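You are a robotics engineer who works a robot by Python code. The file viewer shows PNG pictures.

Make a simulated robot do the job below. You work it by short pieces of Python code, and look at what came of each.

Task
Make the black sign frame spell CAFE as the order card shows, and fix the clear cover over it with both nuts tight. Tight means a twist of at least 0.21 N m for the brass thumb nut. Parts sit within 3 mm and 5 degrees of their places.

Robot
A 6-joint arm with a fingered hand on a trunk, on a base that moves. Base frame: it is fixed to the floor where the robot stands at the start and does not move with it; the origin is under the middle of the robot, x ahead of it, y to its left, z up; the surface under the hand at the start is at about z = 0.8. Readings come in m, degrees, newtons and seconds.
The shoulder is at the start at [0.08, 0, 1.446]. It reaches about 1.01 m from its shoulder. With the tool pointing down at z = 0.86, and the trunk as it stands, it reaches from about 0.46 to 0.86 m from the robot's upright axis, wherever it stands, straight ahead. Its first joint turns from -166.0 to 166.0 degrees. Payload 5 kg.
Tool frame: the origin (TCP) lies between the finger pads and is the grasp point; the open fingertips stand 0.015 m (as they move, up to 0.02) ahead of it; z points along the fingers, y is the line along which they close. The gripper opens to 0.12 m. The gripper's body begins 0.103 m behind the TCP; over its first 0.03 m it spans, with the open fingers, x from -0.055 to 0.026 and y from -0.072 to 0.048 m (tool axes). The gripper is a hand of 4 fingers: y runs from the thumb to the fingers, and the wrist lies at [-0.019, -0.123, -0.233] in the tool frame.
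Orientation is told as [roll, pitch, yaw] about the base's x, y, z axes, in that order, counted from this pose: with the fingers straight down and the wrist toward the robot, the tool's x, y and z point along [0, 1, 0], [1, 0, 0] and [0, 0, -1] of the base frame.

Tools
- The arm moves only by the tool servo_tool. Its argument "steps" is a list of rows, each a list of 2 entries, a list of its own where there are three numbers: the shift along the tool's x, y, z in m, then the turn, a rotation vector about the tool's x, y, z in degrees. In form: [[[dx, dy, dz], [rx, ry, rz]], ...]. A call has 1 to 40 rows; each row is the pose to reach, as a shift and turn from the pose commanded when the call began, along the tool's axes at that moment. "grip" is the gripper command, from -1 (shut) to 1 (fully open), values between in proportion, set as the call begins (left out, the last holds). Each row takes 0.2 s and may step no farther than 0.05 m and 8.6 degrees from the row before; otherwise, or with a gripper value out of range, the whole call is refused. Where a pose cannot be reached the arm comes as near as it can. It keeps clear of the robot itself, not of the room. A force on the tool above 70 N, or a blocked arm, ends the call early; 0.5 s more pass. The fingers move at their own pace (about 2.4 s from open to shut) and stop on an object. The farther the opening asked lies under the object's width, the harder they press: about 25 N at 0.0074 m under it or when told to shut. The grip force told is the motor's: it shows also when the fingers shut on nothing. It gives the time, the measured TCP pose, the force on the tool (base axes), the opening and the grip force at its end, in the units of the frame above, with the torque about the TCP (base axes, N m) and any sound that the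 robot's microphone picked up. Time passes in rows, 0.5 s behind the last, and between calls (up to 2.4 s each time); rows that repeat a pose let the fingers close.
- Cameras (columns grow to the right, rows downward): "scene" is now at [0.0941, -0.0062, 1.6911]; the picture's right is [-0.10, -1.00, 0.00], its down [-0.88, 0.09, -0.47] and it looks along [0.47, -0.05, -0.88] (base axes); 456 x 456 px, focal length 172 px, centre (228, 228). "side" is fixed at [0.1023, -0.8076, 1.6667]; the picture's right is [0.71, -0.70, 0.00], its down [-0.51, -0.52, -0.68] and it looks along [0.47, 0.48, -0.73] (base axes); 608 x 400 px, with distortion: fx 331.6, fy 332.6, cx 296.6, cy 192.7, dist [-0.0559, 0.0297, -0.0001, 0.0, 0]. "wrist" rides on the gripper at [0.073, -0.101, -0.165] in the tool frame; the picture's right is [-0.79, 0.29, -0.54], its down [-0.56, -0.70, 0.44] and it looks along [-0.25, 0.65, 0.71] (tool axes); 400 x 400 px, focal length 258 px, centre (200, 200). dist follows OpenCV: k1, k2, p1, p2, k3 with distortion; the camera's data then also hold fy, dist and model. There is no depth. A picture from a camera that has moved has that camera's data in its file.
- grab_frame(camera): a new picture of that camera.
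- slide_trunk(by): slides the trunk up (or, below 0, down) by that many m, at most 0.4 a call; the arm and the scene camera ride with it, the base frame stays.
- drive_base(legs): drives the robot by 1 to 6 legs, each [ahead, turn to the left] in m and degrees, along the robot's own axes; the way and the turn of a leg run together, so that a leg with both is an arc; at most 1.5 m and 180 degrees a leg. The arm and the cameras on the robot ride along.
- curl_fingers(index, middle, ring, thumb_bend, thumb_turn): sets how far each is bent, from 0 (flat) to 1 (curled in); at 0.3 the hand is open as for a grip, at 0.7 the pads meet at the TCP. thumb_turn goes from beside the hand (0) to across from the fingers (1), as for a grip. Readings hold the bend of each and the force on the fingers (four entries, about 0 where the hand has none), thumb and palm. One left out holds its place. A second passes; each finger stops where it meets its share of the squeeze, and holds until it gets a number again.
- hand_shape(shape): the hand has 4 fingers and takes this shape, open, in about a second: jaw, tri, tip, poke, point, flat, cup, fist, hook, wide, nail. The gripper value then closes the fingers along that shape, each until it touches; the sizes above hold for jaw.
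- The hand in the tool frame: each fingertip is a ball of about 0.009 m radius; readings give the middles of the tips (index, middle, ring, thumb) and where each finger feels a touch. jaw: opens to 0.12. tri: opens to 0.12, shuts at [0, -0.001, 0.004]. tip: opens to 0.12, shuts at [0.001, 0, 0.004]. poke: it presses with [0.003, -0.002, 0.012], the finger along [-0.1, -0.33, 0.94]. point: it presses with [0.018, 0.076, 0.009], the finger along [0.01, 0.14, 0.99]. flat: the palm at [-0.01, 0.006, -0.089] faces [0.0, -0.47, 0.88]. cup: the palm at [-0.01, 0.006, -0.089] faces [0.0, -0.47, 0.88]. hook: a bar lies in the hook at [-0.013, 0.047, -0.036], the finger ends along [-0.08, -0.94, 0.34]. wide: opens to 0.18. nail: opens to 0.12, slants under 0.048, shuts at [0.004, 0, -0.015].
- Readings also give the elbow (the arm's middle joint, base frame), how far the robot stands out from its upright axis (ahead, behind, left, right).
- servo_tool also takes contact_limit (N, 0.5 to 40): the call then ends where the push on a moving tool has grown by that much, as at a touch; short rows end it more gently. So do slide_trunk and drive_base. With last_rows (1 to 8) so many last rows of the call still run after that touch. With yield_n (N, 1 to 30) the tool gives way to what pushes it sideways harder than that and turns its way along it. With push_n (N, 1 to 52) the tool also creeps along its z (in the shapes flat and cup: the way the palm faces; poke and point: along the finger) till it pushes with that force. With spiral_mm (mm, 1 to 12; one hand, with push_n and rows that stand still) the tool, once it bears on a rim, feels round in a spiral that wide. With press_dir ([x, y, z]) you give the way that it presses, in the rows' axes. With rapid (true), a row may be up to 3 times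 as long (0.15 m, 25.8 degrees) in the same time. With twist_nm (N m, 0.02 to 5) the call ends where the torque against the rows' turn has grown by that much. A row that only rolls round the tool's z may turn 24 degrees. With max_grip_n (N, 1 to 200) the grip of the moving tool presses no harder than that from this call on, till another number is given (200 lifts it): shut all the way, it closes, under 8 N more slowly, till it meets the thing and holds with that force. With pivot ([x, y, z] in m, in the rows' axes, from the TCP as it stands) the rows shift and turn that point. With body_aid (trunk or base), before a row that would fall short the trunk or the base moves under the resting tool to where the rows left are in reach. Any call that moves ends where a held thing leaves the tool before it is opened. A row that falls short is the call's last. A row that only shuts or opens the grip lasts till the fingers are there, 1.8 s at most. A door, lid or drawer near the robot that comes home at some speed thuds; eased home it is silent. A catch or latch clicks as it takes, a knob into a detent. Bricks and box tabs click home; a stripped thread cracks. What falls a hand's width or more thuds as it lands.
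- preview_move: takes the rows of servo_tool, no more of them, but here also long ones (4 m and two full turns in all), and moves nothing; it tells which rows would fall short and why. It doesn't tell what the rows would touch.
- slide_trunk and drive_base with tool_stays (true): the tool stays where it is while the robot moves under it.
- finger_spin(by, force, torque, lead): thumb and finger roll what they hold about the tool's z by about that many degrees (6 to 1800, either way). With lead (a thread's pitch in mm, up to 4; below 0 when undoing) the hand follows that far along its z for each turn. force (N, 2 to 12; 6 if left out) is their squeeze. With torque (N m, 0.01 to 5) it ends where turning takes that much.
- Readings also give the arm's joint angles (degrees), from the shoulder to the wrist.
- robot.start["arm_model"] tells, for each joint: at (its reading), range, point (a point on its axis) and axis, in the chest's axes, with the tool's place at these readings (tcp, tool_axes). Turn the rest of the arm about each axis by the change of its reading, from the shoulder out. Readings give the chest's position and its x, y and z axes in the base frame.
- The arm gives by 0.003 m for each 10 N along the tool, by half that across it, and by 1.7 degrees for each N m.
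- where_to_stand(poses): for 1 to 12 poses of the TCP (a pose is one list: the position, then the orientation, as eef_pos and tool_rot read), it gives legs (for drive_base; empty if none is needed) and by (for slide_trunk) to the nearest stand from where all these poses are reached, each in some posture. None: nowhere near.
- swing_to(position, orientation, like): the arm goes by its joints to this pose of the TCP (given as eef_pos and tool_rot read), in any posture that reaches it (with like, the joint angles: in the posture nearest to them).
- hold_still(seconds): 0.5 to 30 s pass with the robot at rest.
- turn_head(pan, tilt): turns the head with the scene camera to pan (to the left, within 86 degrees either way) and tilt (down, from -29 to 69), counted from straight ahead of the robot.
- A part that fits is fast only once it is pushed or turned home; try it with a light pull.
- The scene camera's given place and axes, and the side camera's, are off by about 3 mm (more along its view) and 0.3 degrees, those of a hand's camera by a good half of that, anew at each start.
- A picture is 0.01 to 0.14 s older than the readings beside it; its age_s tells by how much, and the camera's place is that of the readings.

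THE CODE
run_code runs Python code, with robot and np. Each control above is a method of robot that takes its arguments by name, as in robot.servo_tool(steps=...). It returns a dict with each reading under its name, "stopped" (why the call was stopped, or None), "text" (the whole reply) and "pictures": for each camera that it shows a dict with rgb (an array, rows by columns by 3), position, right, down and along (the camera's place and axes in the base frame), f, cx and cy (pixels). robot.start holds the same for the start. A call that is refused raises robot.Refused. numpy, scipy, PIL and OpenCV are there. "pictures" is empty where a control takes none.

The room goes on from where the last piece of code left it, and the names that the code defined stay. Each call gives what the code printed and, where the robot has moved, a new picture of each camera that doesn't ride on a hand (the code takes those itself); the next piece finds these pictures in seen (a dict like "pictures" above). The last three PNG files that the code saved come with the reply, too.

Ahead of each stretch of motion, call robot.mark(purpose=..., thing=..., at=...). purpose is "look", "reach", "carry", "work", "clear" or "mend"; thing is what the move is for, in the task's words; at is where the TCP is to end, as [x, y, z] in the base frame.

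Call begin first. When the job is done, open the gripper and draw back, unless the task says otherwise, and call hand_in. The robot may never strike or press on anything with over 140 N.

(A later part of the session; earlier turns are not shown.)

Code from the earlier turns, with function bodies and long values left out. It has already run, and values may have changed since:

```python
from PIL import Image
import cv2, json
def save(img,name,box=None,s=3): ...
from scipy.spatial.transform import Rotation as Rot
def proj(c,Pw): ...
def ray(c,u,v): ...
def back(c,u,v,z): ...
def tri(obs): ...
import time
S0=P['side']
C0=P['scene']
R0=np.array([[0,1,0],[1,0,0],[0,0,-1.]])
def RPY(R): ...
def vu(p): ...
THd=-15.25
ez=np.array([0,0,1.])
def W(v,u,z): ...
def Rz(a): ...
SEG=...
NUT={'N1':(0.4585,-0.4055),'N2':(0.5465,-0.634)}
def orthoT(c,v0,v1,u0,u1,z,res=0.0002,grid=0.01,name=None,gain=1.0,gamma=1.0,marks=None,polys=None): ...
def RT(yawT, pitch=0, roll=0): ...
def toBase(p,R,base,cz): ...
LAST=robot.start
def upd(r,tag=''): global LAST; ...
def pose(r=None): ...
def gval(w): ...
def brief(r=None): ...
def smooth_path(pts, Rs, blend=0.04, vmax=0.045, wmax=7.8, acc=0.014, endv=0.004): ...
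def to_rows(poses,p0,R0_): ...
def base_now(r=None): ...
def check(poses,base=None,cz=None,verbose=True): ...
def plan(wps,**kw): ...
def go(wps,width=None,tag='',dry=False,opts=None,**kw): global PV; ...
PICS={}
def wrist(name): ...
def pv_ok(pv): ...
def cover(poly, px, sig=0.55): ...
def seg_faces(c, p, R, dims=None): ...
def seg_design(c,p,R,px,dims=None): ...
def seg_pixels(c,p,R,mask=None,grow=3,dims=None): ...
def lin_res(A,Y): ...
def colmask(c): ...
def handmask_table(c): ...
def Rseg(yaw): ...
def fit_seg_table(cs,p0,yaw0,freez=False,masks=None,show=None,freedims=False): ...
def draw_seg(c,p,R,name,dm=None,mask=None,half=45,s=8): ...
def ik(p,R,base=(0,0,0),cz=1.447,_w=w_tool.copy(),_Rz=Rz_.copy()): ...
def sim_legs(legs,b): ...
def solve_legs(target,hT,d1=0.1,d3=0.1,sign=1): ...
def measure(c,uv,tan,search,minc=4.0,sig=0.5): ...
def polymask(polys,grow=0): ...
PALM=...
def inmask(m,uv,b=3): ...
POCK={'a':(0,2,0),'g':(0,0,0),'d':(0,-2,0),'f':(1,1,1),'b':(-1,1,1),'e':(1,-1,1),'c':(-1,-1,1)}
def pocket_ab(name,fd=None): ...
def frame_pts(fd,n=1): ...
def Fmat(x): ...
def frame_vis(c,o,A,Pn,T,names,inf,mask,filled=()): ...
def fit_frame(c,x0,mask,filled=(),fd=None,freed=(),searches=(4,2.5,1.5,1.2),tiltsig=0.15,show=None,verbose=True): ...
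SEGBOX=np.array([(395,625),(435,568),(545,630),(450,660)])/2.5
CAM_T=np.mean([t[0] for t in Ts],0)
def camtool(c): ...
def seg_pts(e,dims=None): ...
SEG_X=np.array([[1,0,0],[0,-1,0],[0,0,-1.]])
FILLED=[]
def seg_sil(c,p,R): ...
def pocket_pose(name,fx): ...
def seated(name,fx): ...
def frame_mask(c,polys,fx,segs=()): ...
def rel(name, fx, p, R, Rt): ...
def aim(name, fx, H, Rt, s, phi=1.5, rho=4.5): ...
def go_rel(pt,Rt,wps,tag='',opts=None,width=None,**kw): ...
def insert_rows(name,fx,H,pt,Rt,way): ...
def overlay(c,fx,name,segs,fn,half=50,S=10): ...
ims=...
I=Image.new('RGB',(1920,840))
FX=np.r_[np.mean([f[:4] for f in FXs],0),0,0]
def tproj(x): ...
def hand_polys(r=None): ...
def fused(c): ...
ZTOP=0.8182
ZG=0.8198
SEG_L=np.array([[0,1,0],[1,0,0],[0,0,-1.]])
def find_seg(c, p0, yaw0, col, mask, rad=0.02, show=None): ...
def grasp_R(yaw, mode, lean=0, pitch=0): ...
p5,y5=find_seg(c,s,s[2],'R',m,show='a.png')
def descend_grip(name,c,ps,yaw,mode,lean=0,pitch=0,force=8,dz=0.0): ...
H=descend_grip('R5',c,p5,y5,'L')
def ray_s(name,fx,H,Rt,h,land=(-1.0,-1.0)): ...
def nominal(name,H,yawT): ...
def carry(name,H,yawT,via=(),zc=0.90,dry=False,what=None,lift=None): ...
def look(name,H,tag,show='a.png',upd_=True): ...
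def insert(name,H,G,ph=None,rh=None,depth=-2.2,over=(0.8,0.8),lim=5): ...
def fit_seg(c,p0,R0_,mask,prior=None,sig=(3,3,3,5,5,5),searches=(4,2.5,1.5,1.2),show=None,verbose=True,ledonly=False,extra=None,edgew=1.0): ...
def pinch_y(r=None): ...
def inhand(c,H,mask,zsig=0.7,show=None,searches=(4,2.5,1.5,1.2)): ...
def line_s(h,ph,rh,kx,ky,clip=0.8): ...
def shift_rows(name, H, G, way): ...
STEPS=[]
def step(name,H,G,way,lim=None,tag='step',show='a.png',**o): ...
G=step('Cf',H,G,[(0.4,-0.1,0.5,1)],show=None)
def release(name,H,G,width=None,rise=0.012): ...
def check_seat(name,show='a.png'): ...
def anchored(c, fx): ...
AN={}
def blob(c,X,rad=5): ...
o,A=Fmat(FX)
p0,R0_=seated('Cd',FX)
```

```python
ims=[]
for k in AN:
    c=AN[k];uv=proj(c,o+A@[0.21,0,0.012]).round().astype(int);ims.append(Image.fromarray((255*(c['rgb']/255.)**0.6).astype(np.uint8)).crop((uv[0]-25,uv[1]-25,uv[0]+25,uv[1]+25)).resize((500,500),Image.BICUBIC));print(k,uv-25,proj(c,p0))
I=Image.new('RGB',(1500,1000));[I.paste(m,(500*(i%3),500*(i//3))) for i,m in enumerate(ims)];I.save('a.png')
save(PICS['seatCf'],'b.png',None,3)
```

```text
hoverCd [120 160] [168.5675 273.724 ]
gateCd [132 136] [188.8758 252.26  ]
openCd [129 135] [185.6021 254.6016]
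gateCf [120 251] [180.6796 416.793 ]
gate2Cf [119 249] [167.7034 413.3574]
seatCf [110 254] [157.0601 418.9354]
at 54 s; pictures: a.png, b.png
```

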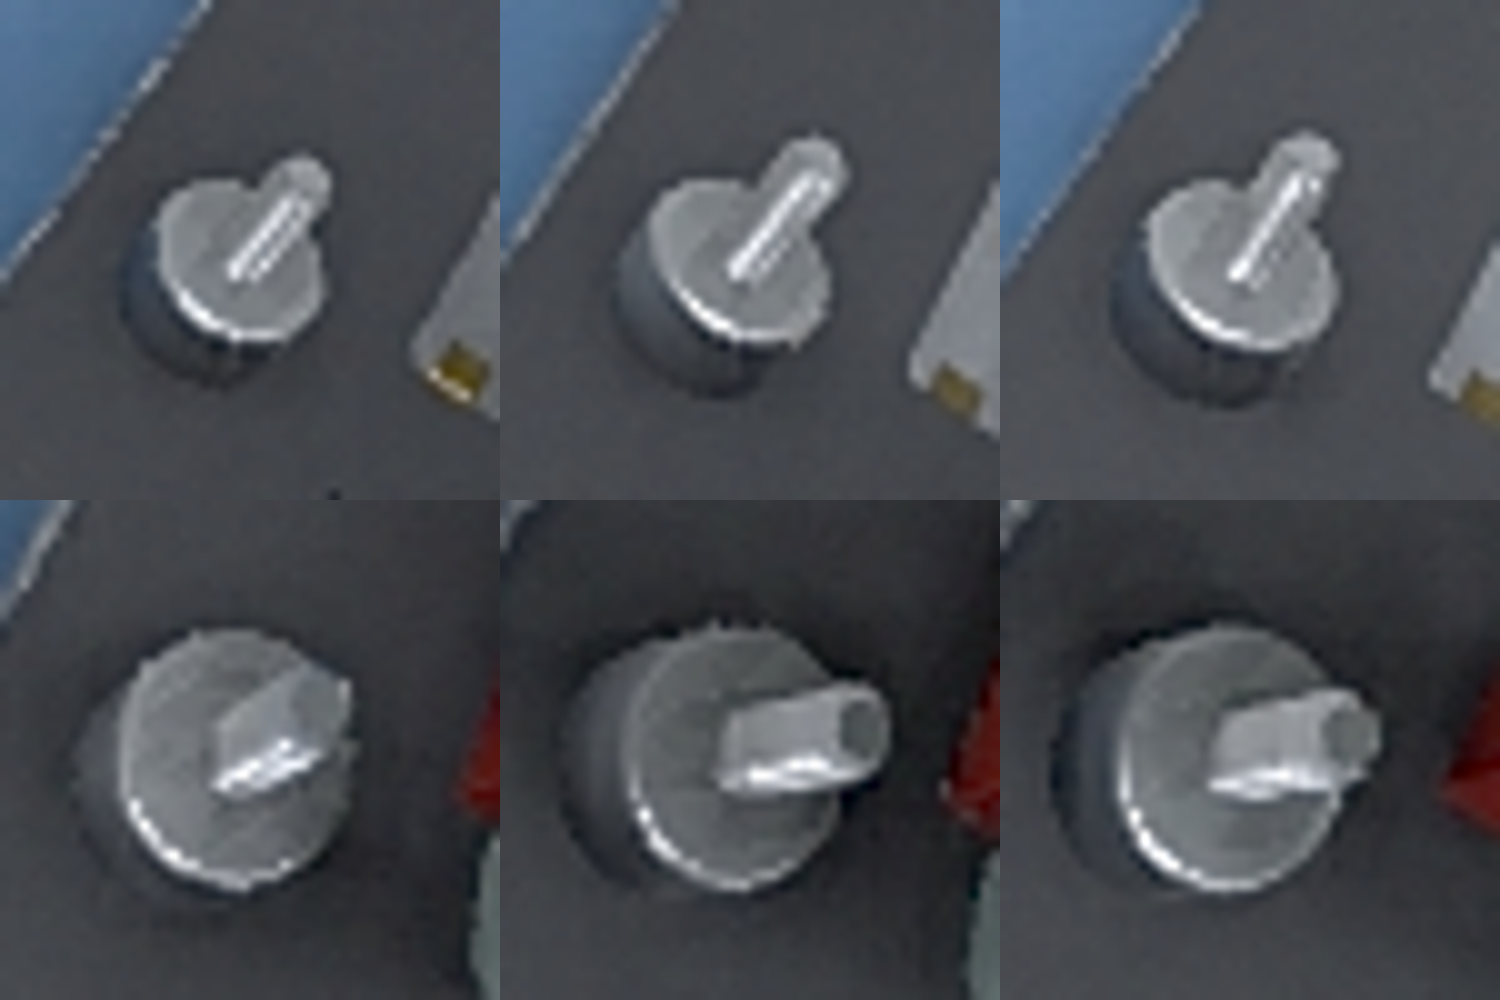

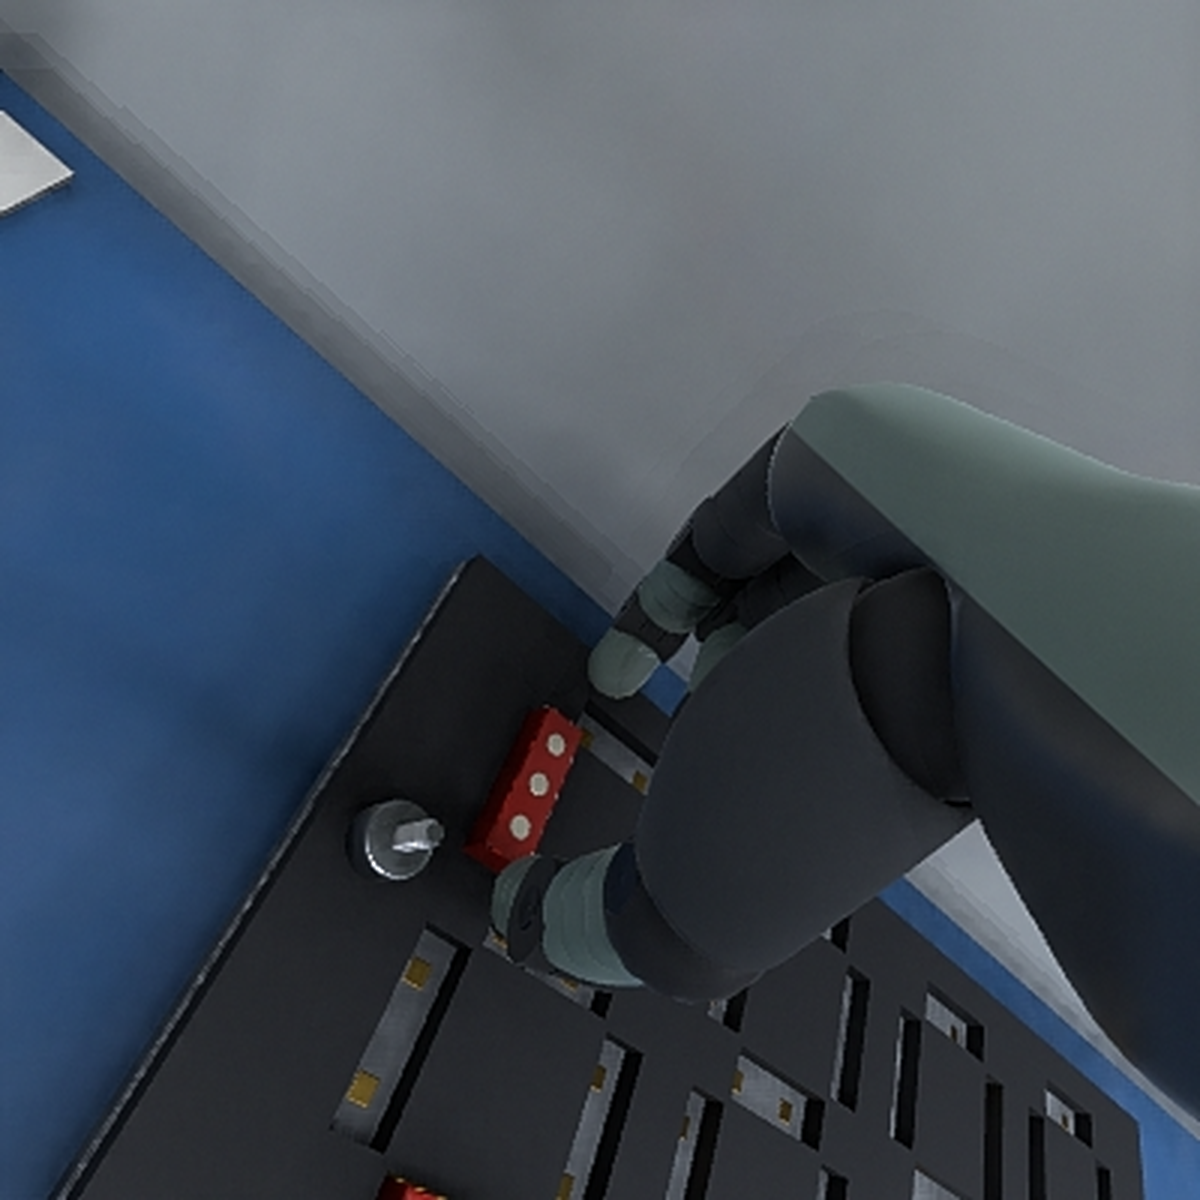

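```python
ks=list(AN)
col=[(144.2,186.0),(155.9,162.1),(153.3,161.5),(143.5,277.0),(142.2,274.9),(133.0,279.9)]
top=[(150.3,178.2),(163.5,152.5),(159.8,150.8),(151.8,271.2),(155.2,271.7),(144.9,277.5)]
for L_ in (col,top):
    q,res=tri([(AN[k],*u) for k,u in zip(ks,L_)]);print((A.T@(q-o)*1000).round(2),np.round(res,2))
for k,nm in (('openCd','Cd'),('seatCf','Cf')):
    c=AN[k];p0,R0_=seated(nm,FX);ft={'fingertips':[[0,0.036,0.005],0,0,[0,-0.0375,0.004]]} if 'Cf' in k else {'fingertips':[[0,0.027,0.005],0,0,[0,-0.0225,0.004]]};hp,ix=hand_polys(ft)
    for sg in (0.25,3):
        p,R=fit_seg(c,p0,R0_,polymask(hp+[ix],2),sig=(sg,sg,5,0.3,0.3,0.5),searches=(3,2,1.5,1.2),ledonly=True)
# wall corner
def vline(obs):
    rows=[];bb=[]
    for c,u,v in obs:
        d=ray(c,u,v);n=np.array([-d[1],d[0]]);n/=np.linalg.norm(n);rows.append(n);bb.append(n@c['position'][:2])
    return np.linalg.lstsq(np.array(rows),np.array(bb),rcond=None)
SC1=seen['scene']
save(SC1,'a.png',(30,0,170,190),6);save(C0,'b.png',(0,100,70,180),12);save(S0,'c.png',(180,0,230,50),14)
```

```text
[210.15  -0.38  10.49] [0.36 0.06 0.2  0.09 0.67 0.13]
[209.98   0.17  25.83] [0.27 0.47 0.43 0.53 0.51 0.57]
seg [-0.3   0.17  1.55 -0.01  0.04  0.28 -0.03] n 26 mad 0.066 sd [0.14 0.21 0.39 0.3  0.29 0.38 0.06]
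seg [-0.4   0.1   1.37 -0.01  0.05  0.25 -0.02] n 26 mad 0.063 sd [0.48 0.79 1.4  0.3  0.29 0.38 0.06]
seg [ 0.03  0.    2.13  0.    0.01 -0.03 -0.04] n 30 mad 0.08 sd [0.17 0.19 0.35 0.3  0.28 0.35 0.06]
seg [ 0.28 -0.27  1.64 -0.   -0.02 -0.01 -0.03] n 30 mad 0.071 sd [0.67 0.73 1.32 0.3  0.29 0.35 0.06]
at 54 s; pictures: a.png, b.png, c.png
```

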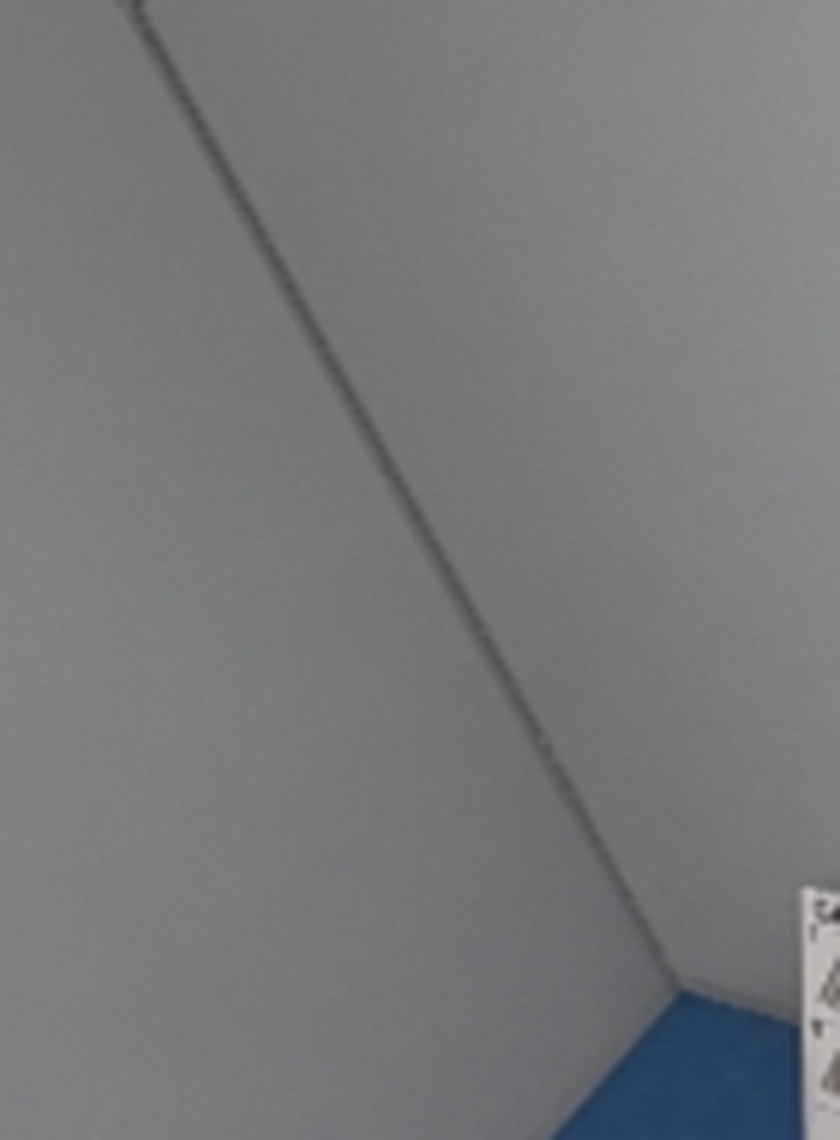

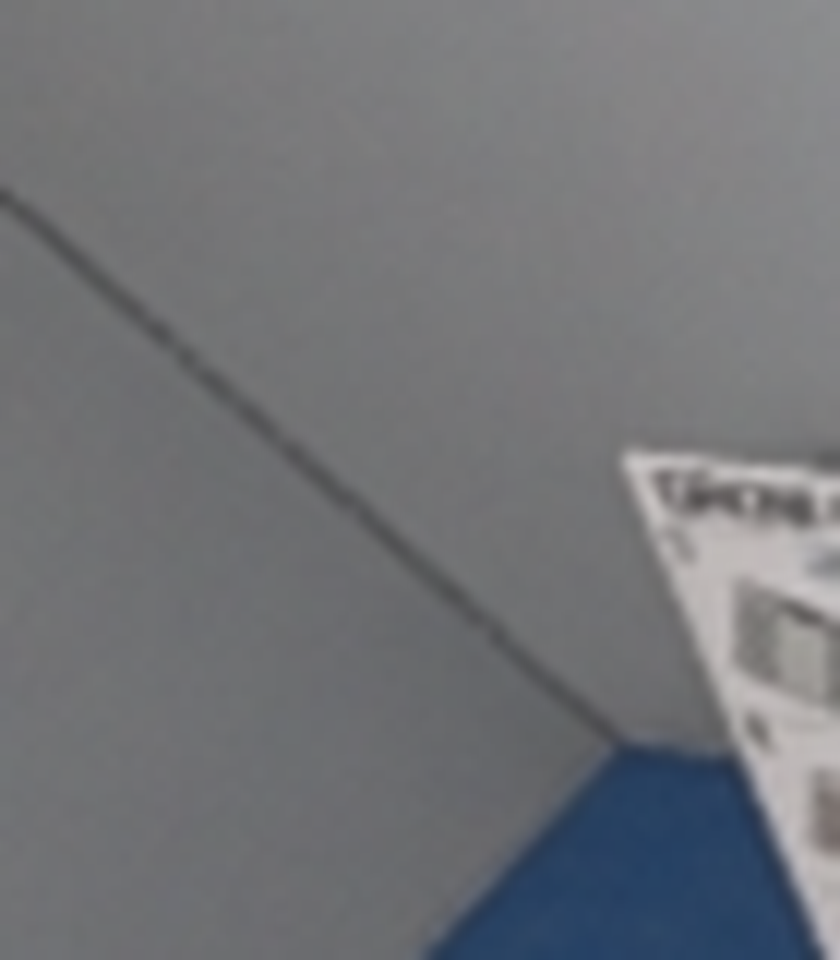

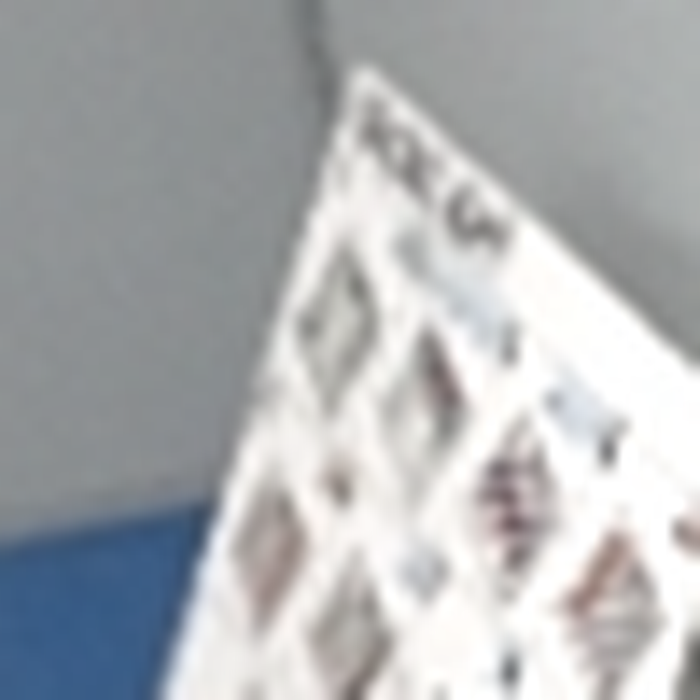

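```python
SEAT_H=0.010
def seated(name,fx):
    p,ax,up=pocket_pose(name,fx);return p+up*SEAT_H,np.stack([ax,np.cross(up,ax),up],1)
x=vline([(SC1,30+138/6,10/6),(SC1,30+675/6,980/6),(C0,2/12,100+192/12),(C0,618/12,100+742/12),(S0,180+311/14,10/14),(S0,180+327/14,105/14)]);print('wall corner',vu(x[0]),x[1])
print('table corner',vu(back(SC1,30+680/6,990/6,0.802)),vu(back(C0,622/12,100+745/12,0.802)))
ims=[]
for k,X in [('preR1',np.r_[SEG['R2'][:2],0.81]),('hoverR1',np.r_[SEG['R4'][:2],0.81]),('preR1',np.r_[SEG['R4'][:2],0.81]),('preR1',o+A@[0.229,-0.0925,-0.006]),('hoverR1',o+A@[0.229,-0.0925,-0.006]),('hoverR5',np.r_[NUT['N1'],0.81])]:
    c=PICS[k];uv=proj(c,X).round().astype(int);ims.append(Image.fromarray((255*(c['rgb']/255.)**0.6).astype(np.uint8)).crop((uv[0]-25,uv[1]-25,uv[0]+25,uv[1]+25)).resize((500,500),Image.BICUBIC));print(k,uv-25)
I=Image.new('RGB',(1500,1000));[I.paste(m,(500*(i%3),500*(i//3))) for i,m in enumerate(ims)];I.save('a.png')
```

```text
wall corner [0.8928 1.4876] [0.]
table corner [0.883  1.4741] [0.8836 1.4687]
preR1 [317 315]
hoverR1 [351 368]
preR1 [387 369]
preR1 [164   7]
hoverR1 [154  29]
hoverR5 [44  0]
at 54 s; pictures: a.png
```

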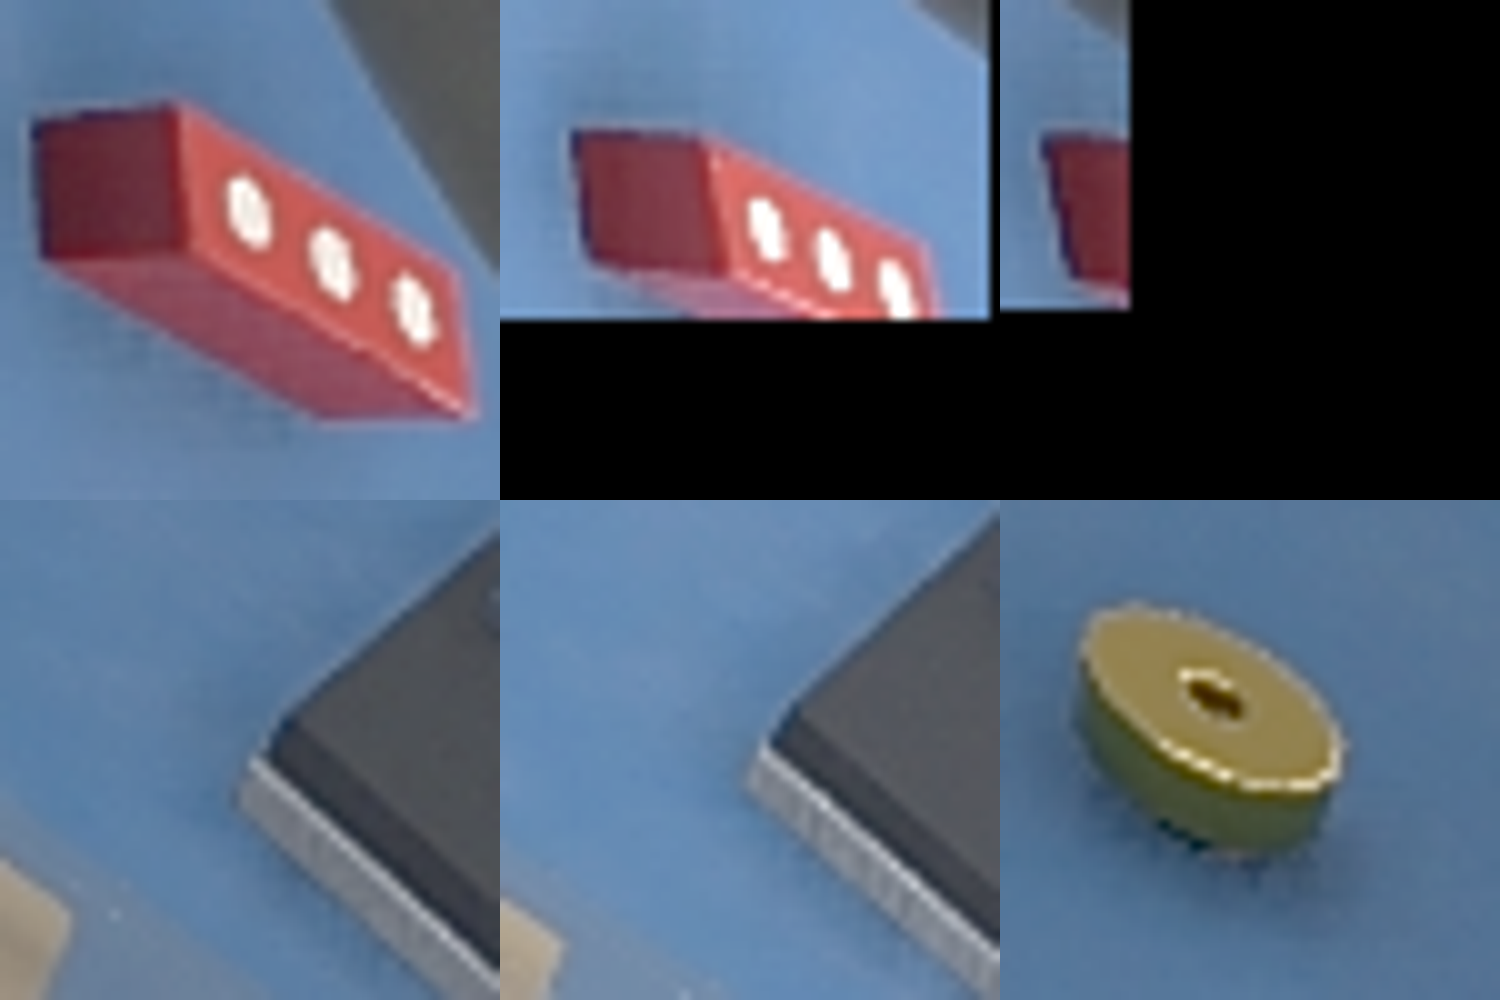

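```python
def edge_dims(c,p0,yaw,mask):
    p,R=fit_seg(c,p0,Rseg(yaw),mask,sig=(6,6,3,0.1,0.1,8),searches=(3,2,1.5,1.2),verbose=False)
    p,R=fit_seg(c,p,R,mask,sig=(6,6,8,0.1,0.1,8),searches=(1.5,1.2),ledonly=True,verbose=False)
    e=R.T@(c['position']-p);sa,sb=np.sign(e[:2]);out={}
    for nm,a,b,dv in [('bottom side',(-.018,sb*.007,-.016),(.018,sb*.007,-.016),(0,0,-1)),('bottom end',(sa*.022,-.004,-.016),(sa*.022,.004,-.016),(0,0,-1)),('far side',(-.018,-sb*.007,0),(.018,-sb*.007,0),(0,-sb,0)),('far end',(-sa*.022,-.004,0),(-sa*.022,.004,0),(-sa,0,0)),('crease side',(-.018,sb*.007,0),(.018,sb*.007,0),(0,sb,0)),('crease end',(sa*.022,-.004,0),(sa*.022,.004,0),(sa,0,0))]:
        X=p+np.linspace(a,b,12)@R.T;uv=proj(c,X);tan=uv[-1]-uv[0];tan=np.tile(tan/np.linalg.norm(tan),(12,1));ok=~inmask(mask,uv)
        if ok.sum()<3: continue
        m,n,w,off=measure(c,uv[ok],tan[ok],2.5);k=((proj(c,X[ok]+0.001*R@dv)-uv[ok])*n).sum(1);out[nm]=round(float(np.median((off/k)[w>0])),2)
    print('z',p[2].round(4),'view side/end',np.degrees(np.arctan2(abs(e[1]),e[2])).round(),np.degrees(np.arctan2(abs(e[0]),e[2])).round(),out)
mk=polymask([PALM],2)
for k,nm in [('preR1','R2'),('hoverR1','R2'),('liftR1','R2'),('liftR1','R3'),('hoverR1','R4')]:
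    s=SEG[nm];p,y=find_seg(PICS[k],s,s[2],'R',mk,rad=0.006);print(k,nm,end=' ');edge_dims(PICS[k],p,y,mk)
edge_dims(PICS['hoverR5'],p5,y5,mk);edge_dims(PICS['preR5'],p5,y5,mk)
edge_dims(PICS['preR1'],np.array([0.4575,0.3793,0.8181]),-15.3,polymask([PALM,np.array([(505,860),(520,825),(560,810),(640,810),(640,950),(520,910)])/3],2))
```

```text
seg [ 2.79 -0.02 -0.15 -0.01 -0.03 -3.1  -0.05] n 100 mad 0.125 sd [0.58 0.19 0.35 0.1  0.1  0.25 0.09]
preR1 R2 z 0.8171 view side/end 32.0 58.0 {'bottom side': 0.28, 'bottom end': 1.13, 'far side': -0.06, 'far end': -0.46, 'crease side': 0.05, 'crease end': 0.6}
seg [ 1.36  0.55 -0.07 -0.01 -0.01 -3.13  0.05] n 100 mad 0.122 sd [0.49 0.17 0.37 0.1  0.1  0.27 0.09]
hoverR1 R2 z 0.8181 view side/end 27.0 53.0 {'bottom side': 0.04, 'bottom end': 0.59, 'far side': -0.23, 'far end': -0.3, 'crease side': 0.11, 'crease end': 0.34}
seg [ 1.57 -0.26 -0.15 -0.03 -0.   -4.5  -0.03] n 100 mad 0.127 sd [0.39 0.13 0.38 0.1  0.1  0.33 0.1 ]
liftR1 R2 z 0.8173 view side/end 21.0 44.0 {'bottom side': -0.82, 'bottom end': 0.45, 'far side': -0.0, 'far end': 0.11, 'crease side': -0.19, 'crease end': 0.23}
seg [ 1.12  0.04 -0.11 -0.   -0.03 -6.   -0.06] n 96 mad 0.096 sd [0.46 0.44 0.39 0.1  0.1  0.63 0.13]
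liftR1 R3 z 0.817 view side/end 51.0 46.0 {'bottom side': 0.17, 'bottom end': 0.21, 'far side': -1.74, 'far end': -0.72, 'crease side': -2.02, 'crease end': -0.21}
seg [ 2.95 -0.61  0.03  0.    0.   -0.11  0.08] n 55 mad 0.076 sd [0.75 0.18 0.39 0.1  0.1  0.37 0.12]
hoverR1 R4 z 0.8198 view side/end 21.0 62.0 {'bottom end': 0.65, 'far side': -0.38, 'far end': -5.61, 'crease end': 0.04}
z 0.8182 view side/end 18.0 27.0 {'bottom side': -0.18, 'bottom end': -0.05, 'far side': -0.43, 'far end': -0.13, 'crease side': -0.44, 'crease end': -0.23}
z 0.8175 view side/end 24.0 31.0 {'bottom side': 0.82, 'bottom end': 0.06, 'far side': -0.2, 'far end': -0.43, 'crease side': -0.54, 'crease end': -0.23}
z 0.8181 view side/end 31.0 23.0 {'bottom side': 0.16, 'bottom end': 0.44, 'far side': 0.04, 'crease side': -0.18, 'crease end': 0.2}
at 54 s; pictures: none, as the robot has not moved
```

```python
FT='fingertips at the last pose, as now bent (base frame)'
def pv_tips(d,rv=(0,0,0)):
    r=robot.preview_move(steps=[[[float(x) for x in d],[float(x) for x in rv]]]);return np.array(r[FT]) if FT in r else None,r['text']
t0=time.time()
for d in [(0,0,0),(0.3,0,0),(0,-0.3,0),(1.5,0,0)]: print(pv_tips(d))
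print(pv_tips((0,0,0),(0,0,170)),time.time()-t0)
```

```text
(array([[0.953, 0.322, 0.838],
       [0.917, 0.33 , 0.902],
       [0.909, 0.312, 0.914],
       [0.883, 0.342, 0.843]]), 'every row is in reach\nfingertips at the last pose, as now bent (base frame): [[0.953, 0.322, 0.838], [0.917, 0.33, 0.902], [0.909, 0.312, 0.914], [0.883, 0.342, 0.843]]')
(array([[1.03 , 0.608, 0.789],
       [0.995, 0.616, 0.854],
       [0.986, 0.598, 0.866],
       [0.96 , 0.628, 0.794]]), 'every row is in reach\nfingertips at the last pose, as now bent (base frame): [[1.03, 0.608, 0.789], [0.995, 0.616, 0.854], [0.986, 0.598, 0.866], [0.96, 0.628, 0.794]]')
(array([[0.664, 0.403, 0.855],
       [0.629, 0.411, 0.92 ],
       [0.621, 0.393, 0.932],
       [0.594, 0.423, 0.861]]), "would fall short: row 1 (row 1: the arm would meet the robot's body; short by 0.031 m and 0.0 degrees; the last pose is in reach with the trunk moved by -0.1 m; with body_aid the robot looks for a place from which the rows are in reach)\nfingertips at the last pose, as now bent (base frame): [[0.664, 0.403, 0.855], [0.629, 0.411, 0.92], [0.621, 0.393, 0.932], [0.594, 0.423, 0.861]]")
(array([[1.338, 1.751, 0.596],
       [1.303, 1.759, 0.66 ],
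       [1.295, 1.741, 0.673],
       [1.268, 1.771, 0.601]]), 'would fall short: row 1 (row 1: the arm is stretched; short by 1.193 m and 0.0 degrees; no clear posture reaches the last pose from here; with body_aid the robot looks for a place from which the rows are in reach)\nfingertips at the last pose, as now bent (base frame): [[1.338, 1.751, 0.596], [1.303, 1.759, 0.66], [1.295, 1.741, 0.673], [1.268, 1.771, 0.601]]')
(array([[0.883, 0.335, 0.843],
       [0.929, 0.352, 0.898],
       [0.936, 0.373, 0.903],
       [0.955, 0.328, 0.837]]), 'would fall short: row 1 (row 1: the arm is stretched; short by 0.001 m and 83.0 degrees; no clear posture reaches the last pose from here; with body_aid the robot looks for a place from which the rows are in reach)\nfingertips at the last pose, as now bent (base frame): [[0.883, 0.335, 0.843], [0.929, 0.352, 0.898], [0.936, 0.373, 0.903], [0.955, 0.328, 0.837]]') 2.1149516105651855
at 54 s; pictures: scene, side
```

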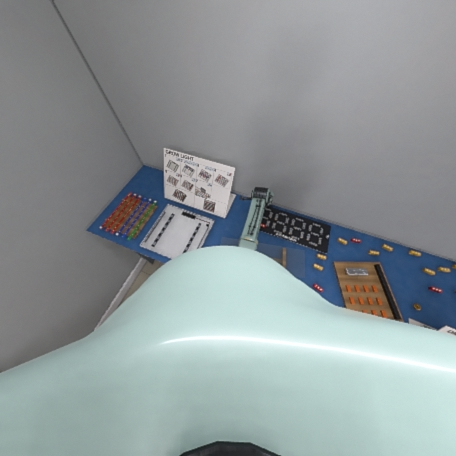

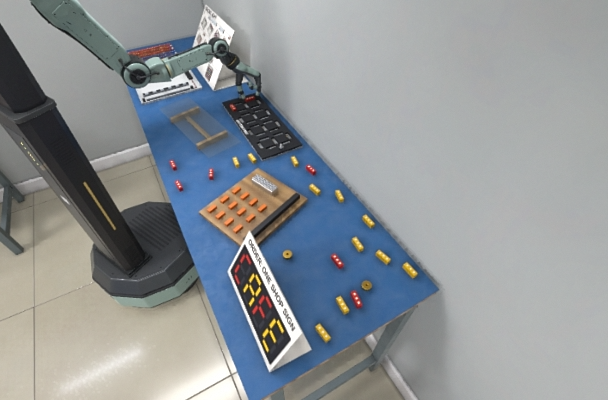

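```python
def get_cmd():
    ft=np.array(LAST['fingertips']);D=np.array([(0,0,0),(1.2,0.0003,0.0006),(-1.2,0.0006,-0.0003),(0.0003,1.2,0.0003),(-0.0003,-1.2,-0.0006)])
    Y=np.concatenate([pv_tips(d)[0] for d in D]);X=np.concatenate([ft+d for d in D])
    R=Rot.align_vectors(Y-Y.mean(0),X-X.mean(0))[0].as_matrix();return Y.mean(0)-R@X.mean(0),R
CMD=get_cmd();print(CMD[0],RPY(CMD[1]),fused(PICS['seatCf'])[0],LAST['tool_rot'])
LAGS=[]
def servo(rows,tag='',**o):
    global CMD
    r=upd(robot.servo_tool(steps=rows,**o),tag)
    if r['stopped'] or any(k in o for k in ('push_n','yield_n','body_aid','pivot','twist_nm')): CMD=get_cmd()
    else: CMD=(CMD[0]+CMD[1]@rows[-1][0],CMD[1]@Rot.from_rotvec(rows[-1][1],degrees=True).as_matrix())
    b,cz=base_now();q=ik(*CMD,b,cz);lag=None if q is None else (np.array(r['joint angles'])-q[0]).round(2);LAGS.append((tag,lag))
    brief();print('   meas-cmd mm',((pose()[0]-CMD[0])*1000).round(1),'joints',lag);return r
def run(poses,start,tag='',width=None,**o):
    rows=to_rows(poses,*start);check(poses);pv=robot.preview_move(steps=rows)
    if not pv_ok(pv): print(pv['text']);raise RuntimeError('preview says rows fall short')
    if width is not None: o['grip']=gval(width)
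    return servo(rows,tag,**o)
def path(wps,start=None,**kw):
    s=start or CMD;return smooth_path([s[0]]+[w[0] for w in wps],[s[1]]+[w[1] for w in wps],**kw)
def go_rel(pt,Rt,wps,tag='',opts=None,width=None,**kw): return run(path(wps,(pt,Rt),**kw),(pt,Rt),tag,width,**(opts or {}))
def thing(n): return ('red' if n[0]=='R' else 'yellow')+' segment'
def hover(name,mode='X',via=(),zc=0.895,lean=0,pitch=0,dry=False,width=None,back=(0,0,0),hh=0.04,lift=None):
    s=SEG[name];pg=np.array([s[0],s[1],ZG]);Rg=grasp_R(s[2],mode,lean,pitch);p,R=CMD
    up=np.array([p[0],p[1],zc]) if lift is None else p+lift
    wps=[(up,R)]+list(via)+[(np.array([pg[0],pg[1],max(zc,ZG+hh+0.03)])+back,Rg),(pg+[0,0,hh]+back,Rg)]
    poses=path(wps,blend=[0.045]+[0.12]*len(via)+[0.035])
    if dry: check(poses);print(robot.preview_move(steps=to_rows(poses,*CMD))['text'][:300]);return poses
    robot.mark(purpose='reach',thing=thing(name),at=[float(x) for x in pg])
    run(poses,CMD,'hover '+name,width or (0.032 if mode=='X' else 0.060))
    c=wrist('hover'+name);hp,ix=hand_polys();p1,y1=find_seg(c,s,s[2],name[0],polymask(hp+[ix],3),show='b.png',rad=0.012)
    print('  found',p1,round(y1,1),'moved by',((p1[:2]-s[:2])*1000).round(1),round(y1-s[2],1));return c,p1,y1
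hv=hover('R2')
```

```text
[0.9191 0.3325 0.8448] [ -9.2996   3.4035 -15.6605] [0.9195 0.3327 0.8433] [-9.0, 3.4, -15.4]
rows 17 j1 22.0 103.0 j6max 98.0 j4 79.0 127.0 rho 0.256 0.524 front rho 0.292 dmax 0.629
t 58.0 vu [0.3542 0.2968] z 0.858 rot [-0.1, 0.0, -13.3] F [-0.4, 0.4, 0.7] w 0.0332 gf 0.0 stop None snd []
   meas-cmd mm [-1.2  0.9 -1.8] joints [ 0.28 -0.22  0.   -0.03  0.05  0.13 -0.34]
seg [ 1.91 -0.22 -0.02 -0.01  0.    1.72 -0.05] n 67 mad 0.072 sd [0.13 0.2  0.37 0.1  0.1  0.39 0.07]
  found [0.4217 0.191  0.8182] -13.1 moved by [ 0.7 -1.2] 0.2
at 58 s; pictures: scene, side, b.png
```

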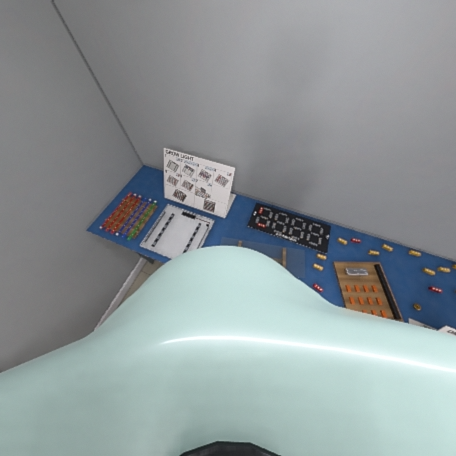

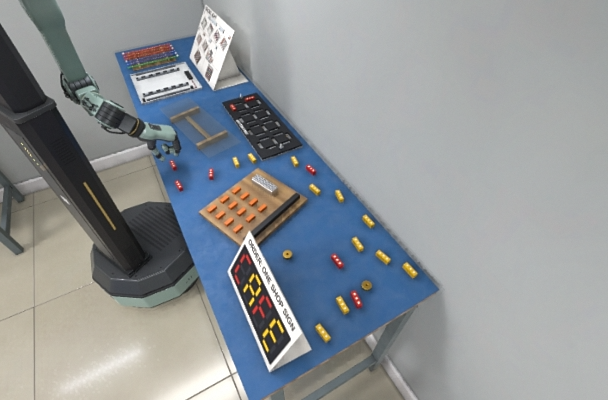

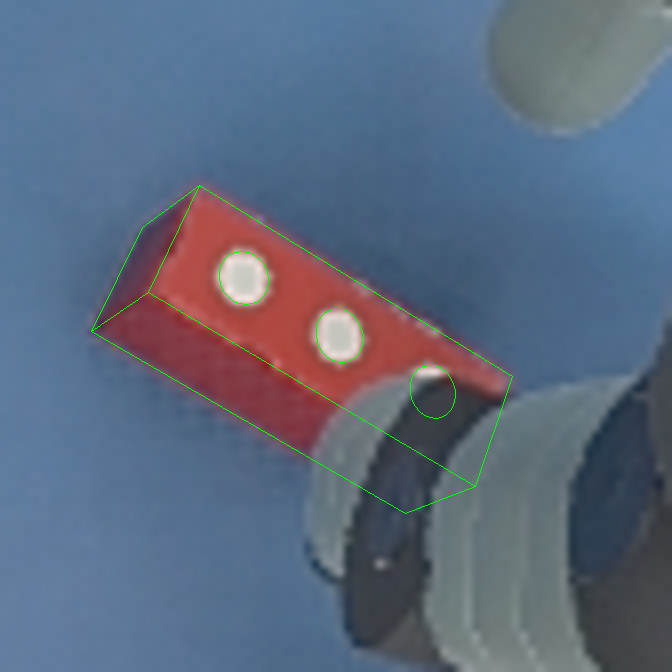

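```python
def descend_grip(name,hv,mode='X',lean=0,pitch=0,force=8,dz=0.0,way=None,lim=None):
    c,ps,yaw=hv;pt,Rt=camtool(c);pf,Rf=fused(c);Rg=grasp_R(yaw,mode,lean,pitch)
    off=np.array([-0.0003,-0.001,0.0040]) if mode=='L' else np.array([0.0003,0.0008,0.0040])   # pinch point in the tool frame
    tgt=np.array([ps[0],ps[1],ZG-0.0040+dz])-Rg@off
    start=np.array([pt[0],pt[1],(pf[2]+CMD[0][2])/2])
    go_rel(start,CMD[1],[(tgt+([0,0,0.012] if way is None else way),Rg),(tgt,Rg)],tag='down '+name,acc=0.009,endv=0.002,blend=0.008,opts={'contact_limit':lim} if lim else None)
    c1=wrist('pre'+name);hp,ix=hand_polys();p1,R1_=fit_seg(c1,ps,Rseg(yaw),polymask(hp,2),sig=(5,5,1.0,0.15,0.15,3),searches=(3,2,1.5,1.2),edgew=0.7)
    pt1,Rt1=camtool(c1);pf1,_=fused(c1);zc=CMD[0][2];print('  before closing: in tool',(Rt1.T@(p1-pt1)*1000).round(2),'fused z',pf1[2].round(4),'cmd z',zc.round(4))
    if LAST['stopped']: raise RuntimeError('stopped on the way down')
    r=servo([[[0,0,0],[0,0,0]]],'close '+name,grip=-1,max_grip_n=force);print('  ',r['fingertips'][0],r['fingertips'][3],r.get('touch'),r['finger forces'])
    c2=wrist('grip'+name)
    pin=Rt1.T@(p1-pt1);up=Rt1.T@ez;hz=0.4*(p1[2]-pt1[2])+0.6*(ZTOP-(pf1[2]+zc)/2);pin=pin+up*(hz-pin@up)
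    Rin=Rt1.T@Rseg(yaw);Rin=Rin if Rin[:,0]@([0,1,0] if mode=='L' else [1,0,0])>0 else Rin@Rz(180)
    H=dict(p0=pin.copy(),R0=Rin.copy(),p=pin.copy(),R=Rin.copy(),mode=mode,name=name,Rup=Rin.copy())
    H['p'][1]=H['p0'][1]=pinch_y()
    if mode=='X': H['R']=Rot.from_rotvec([4,0,-2],degrees=True).as_matrix()@Rin
    hp,ix=hand_polys();inhand(c2,H,polymask(hp,2),show='a.png');return H
H=descend_grip('R2',hv)
```

```text
rows 5 j1 103.0 103.0 j6max 94.0 j4 113.0 119.0 rho 0.273 0.275 front rho None dmax 0.48
t 59.3 vu [0.3545 0.2922] z 0.8203 rot [-0.1, 0.0, -13.3] F [-0.4, -0.6, -0.3] w 0.0332 gf 0.0 stop None snd []
   meas-cmd mm [-1.4 -1.5 -0.1] joints [ 0.24 -0.17  0.    0.08 -0.04  0.15 -0.12]
seg [ 0.86  1.09 -0.51  0.01 -0.   -0.2  -0.02] n 79 mad 0.095 sd [0.24 0.36 0.59 0.15 0.15 0.36 0.06]
  before closing: in tool [0.87 0.21 1.76] fused z 0.8199 cmd z 0.8204
t 61.2 vu [0.3545 0.2923] z 0.8204 rot [-0.1, 0.0, -13.3] F [0.5, 0.4, -0.1] w 0.0119 gf 7.7 stop None snd []
   meas-cmd mm [-1.4 -1.4  0. ] joints [ 0.24 -0.29  0.    0.1  -0.04  0.16 -0.12]
   [0.0018, 0.0133, 0.0057] [-0.0005, -0.015, 0.0033] [[0.002, 0.0062, 0.0056], None, None, [-0.0002, -0.0086, 0.0041]] [6.7, 0.0, 0.0, 0.0, 6.7, 0.0]
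seg [-0.48  0.09 -0.21 -0.34 -0.27  2.88  0.03] n 55 mad 0.128 sd [0.18 0.29 0.47 0.97 0.84 0.79 0.08]
  in hand [ 0.39 -1.17  2.06] [-0.34  0.27 -2.88] pinch y -1.08
at 61 s; pictures: scene, side, a.png
```

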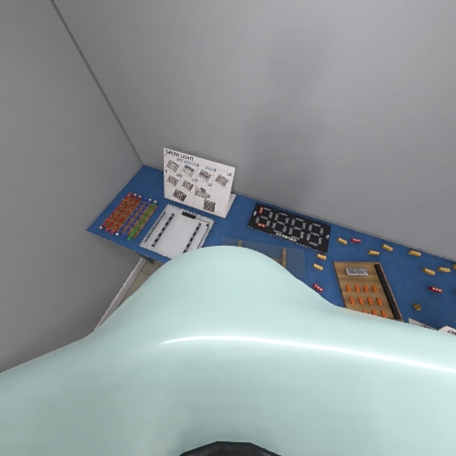

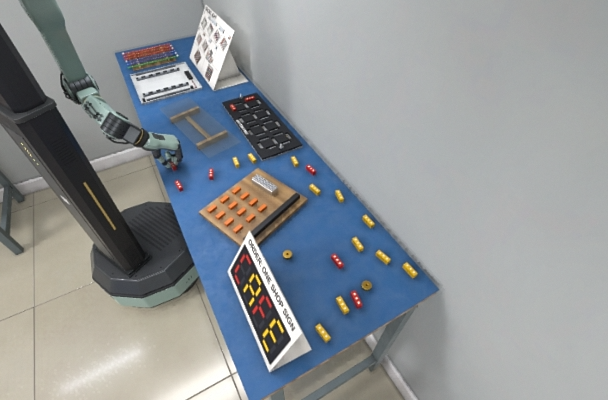

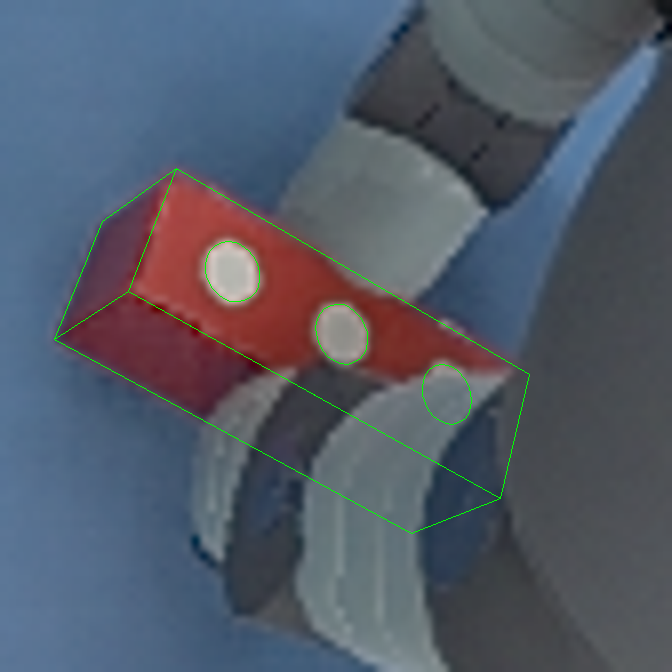

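```python
def nominal(name,H,yawT):
    vert=POCK[name[1]][2];assert (abs(yawT)==90)==(bool(vert)==(H['mode']=='X'))
    return Rz(THd+yawT)@R0@(SEG_X if H['mode']=='X' else SEG_L)@H['Rup'].T
def slopes(name,H,Rn):
    _,_,B,_=rel(name,FX,np.zeros(3),Rn@H['R'],Rn);d=B.T@Rn@(H['p']-0.016*H['R'][:,2]-CAM_T);return d[0]/-d[2],d[1]/-d[2]
def carry(name,H,yawT,ph=3,rh=4,via=(),zc=0.90,dry=False,lift=None,hg=8):
    Rn0=nominal(name,H,yawT);Rn=aim(name,FX,H,Rn0,(0,0,0),ph,rh)[1];kx,ky=slopes(name,H,Rn);H['k']=(kx,ky)
    at=lambda h:aim(name,FX,H,Rn0,line_s(h,ph,rh,kx,ky),ph,rh)[0]
    p,R=CMD;up=np.array([p[0],p[1],zc]) if lift is None else p+lift
    poses=path([(up,R)]+list(via)+[(at(64),Rn),(at(hg+7),Rn)],blend=[0.055]+[0.12]*len(via)+[0.04],acc=0.012,endv=0.007)
    poses+=[(at(hg+d),Rn) for d in (4,1.8,0)]
    if dry: check(poses);print(robot.preview_move(steps=to_rows(poses,p,R))['text'][:300]);return poses
    robot.mark(purpose='carry',thing=thing(H['name'])+' to the '+name[0]+' of the sign frame',at=[float(x) for x in at(-1.5)])
    run(poses,CMD,'gate '+name);print('  wanted',np.round(line_s(hg,ph,rh,kx,ky),2),'slopes',round(kx,2),round(ky,2))
    return look(name,H,'gate')
def step(name,H,G,way,lim=None,tag='step',show='a.png',dyaw=0,**o):
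    rows=shift_rows(name,H,G,way)
    if lim: o['contact_limit']=lim
    r=servo(rows,tag+' '+name,**o);print('  ',r.get('touch'),r['finger forces'])
    G2=look(name,H,tag+str(len(STEPS)),show=show);STEPS.append((name,G['s'],np.array(way[-1][:3]),G2['s'],r['stopped'],r['force']));print('   error',(G2['s']-way[-1][:3]).round(2));return G2
G=carry('Ca',H,0,ph=3,rh=1.5,via=[(W(0.58,0.37,0.905),RT(0))])
```

```text
rows 21 j1 29.0 103.0 j6max 97.0 j4 71.0 125.0 rho 0.275 0.541 front rho 0.351 dmax 0.654
t 65.8 vu [0.8238 0.5335] z 0.8424 rot [2.7, 1.9, -18.6] F [1.1, 0.2, -0.7] w 0.0128 gf 7.9 stop None snd []
   meas-cmd mm [-0.6  0.1  1.4] joints [ 0.02 -0.11  0.    0.38  0.15 -0.1  -0.09]
  wanted [-2.8  -3.29  8.  ] slopes 0.36 0.48
seg [-0.55 -0.29 -0.11  2.27 -0.39  2.33  0.  ] n 53 mad 0.179 sd [0.22 0.29 0.45 1.16 1.54 1.14 0.08]
  in hand [ 0.32 -0.79  1.96] [ 2.27  0.38 -2.33] pinch y -0.68
frame [834.22 168.27 814.88 -15.63   0.05   0.  ] n 248 mad 0.107 sd [0.04 0.06 0.09 0.02 0.04 0.08]
  against pocket [-3.95 -3.26  8.65] tilts, yaw [ 3.17  4.11 -0.36]
at 66 s; pictures: scene, side, a.png
```

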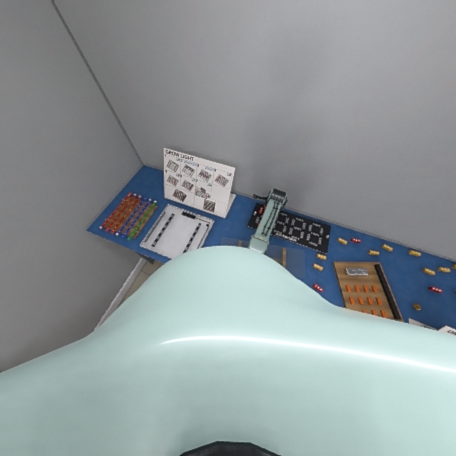

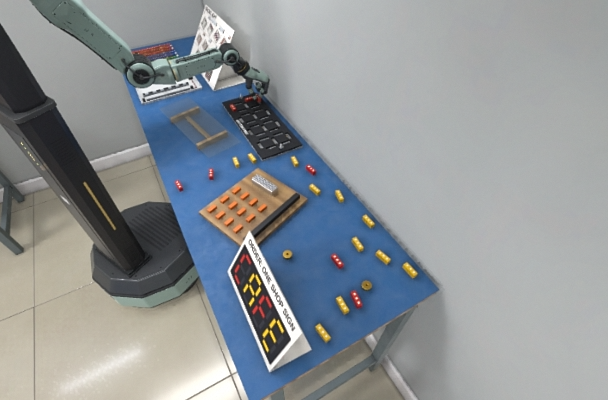

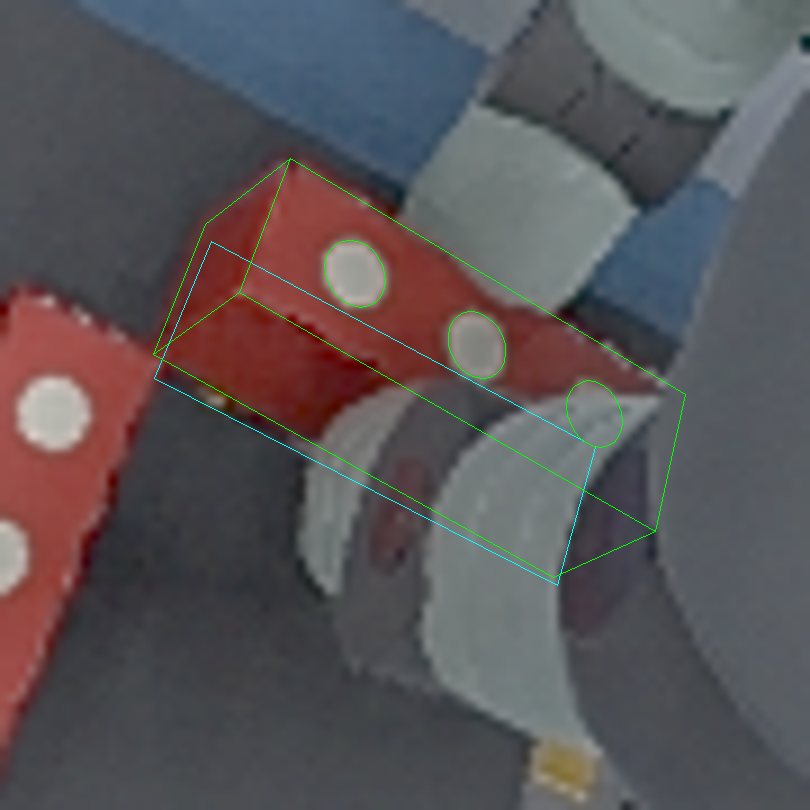

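```python
def insert(name,H,G,depth=-1.8,lim=4,clip=0.55,bias=(0,0)):
    ph,rh=G['ang'][:2];kx,ky=H['k'];kx=max(kx,0.4);ky=max(ky,0.5)
    L_=lambda h:np.array(line_s(h,ph,rh,kx,ky,clip))+[bias[0],bias[1],0]
    way=[(*L_(3.0),max(1,int(round((G['s'][2]-3)/2.6)))),(*L_(1.5),1),(*L_(0.2),1),(*L_(depth),2)]
    return step(name,H,G,way,lim=lim,tag='in')
G=insert('Ca',H,G)
```

```text
t 67.2 vu [0.8289 0.5294] z 0.8317 rot [2.6, 1.9, -18.4] F [-0.9, 0.7, 0.4] w 0.013 gf 7.9 stop None snd []
   meas-cmd mm [0.9 0.2 1.2] joints [-0.04 -0.14  0.    0.35  0.18 -0.12 -0.14]
   [[0.0014, 0.0063, 0.0041], None, None, [0.001, -0.0071, 0.0027]] [6.2, 0.0, 0.1, 0.0, 7.5, 0.1]
seg [-0.51  0.22  0.03  2.38  0.32  2.06  0.01] n 53 mad 0.15 sd [0.23 0.29 0.46 1.38 1.61 1.16 0.09]
  in hand [ 0.36 -1.3   1.82] [ 2.38 -0.32 -2.06] pinch y -1.38
frame [834.65 168.82 815.23 -15.65  -0.01  -0.08] n 234 mad 0.136 sd [0.04 0.06 0.1  0.03 0.04 0.09]
  against pocket [ 0.82  0.25 -1.22] tilts, yaw [ 2.48  4.15 -0.57]
   error [ 0.27 -0.3   0.58]
at 67 s; pictures: scene, side, a.png
```

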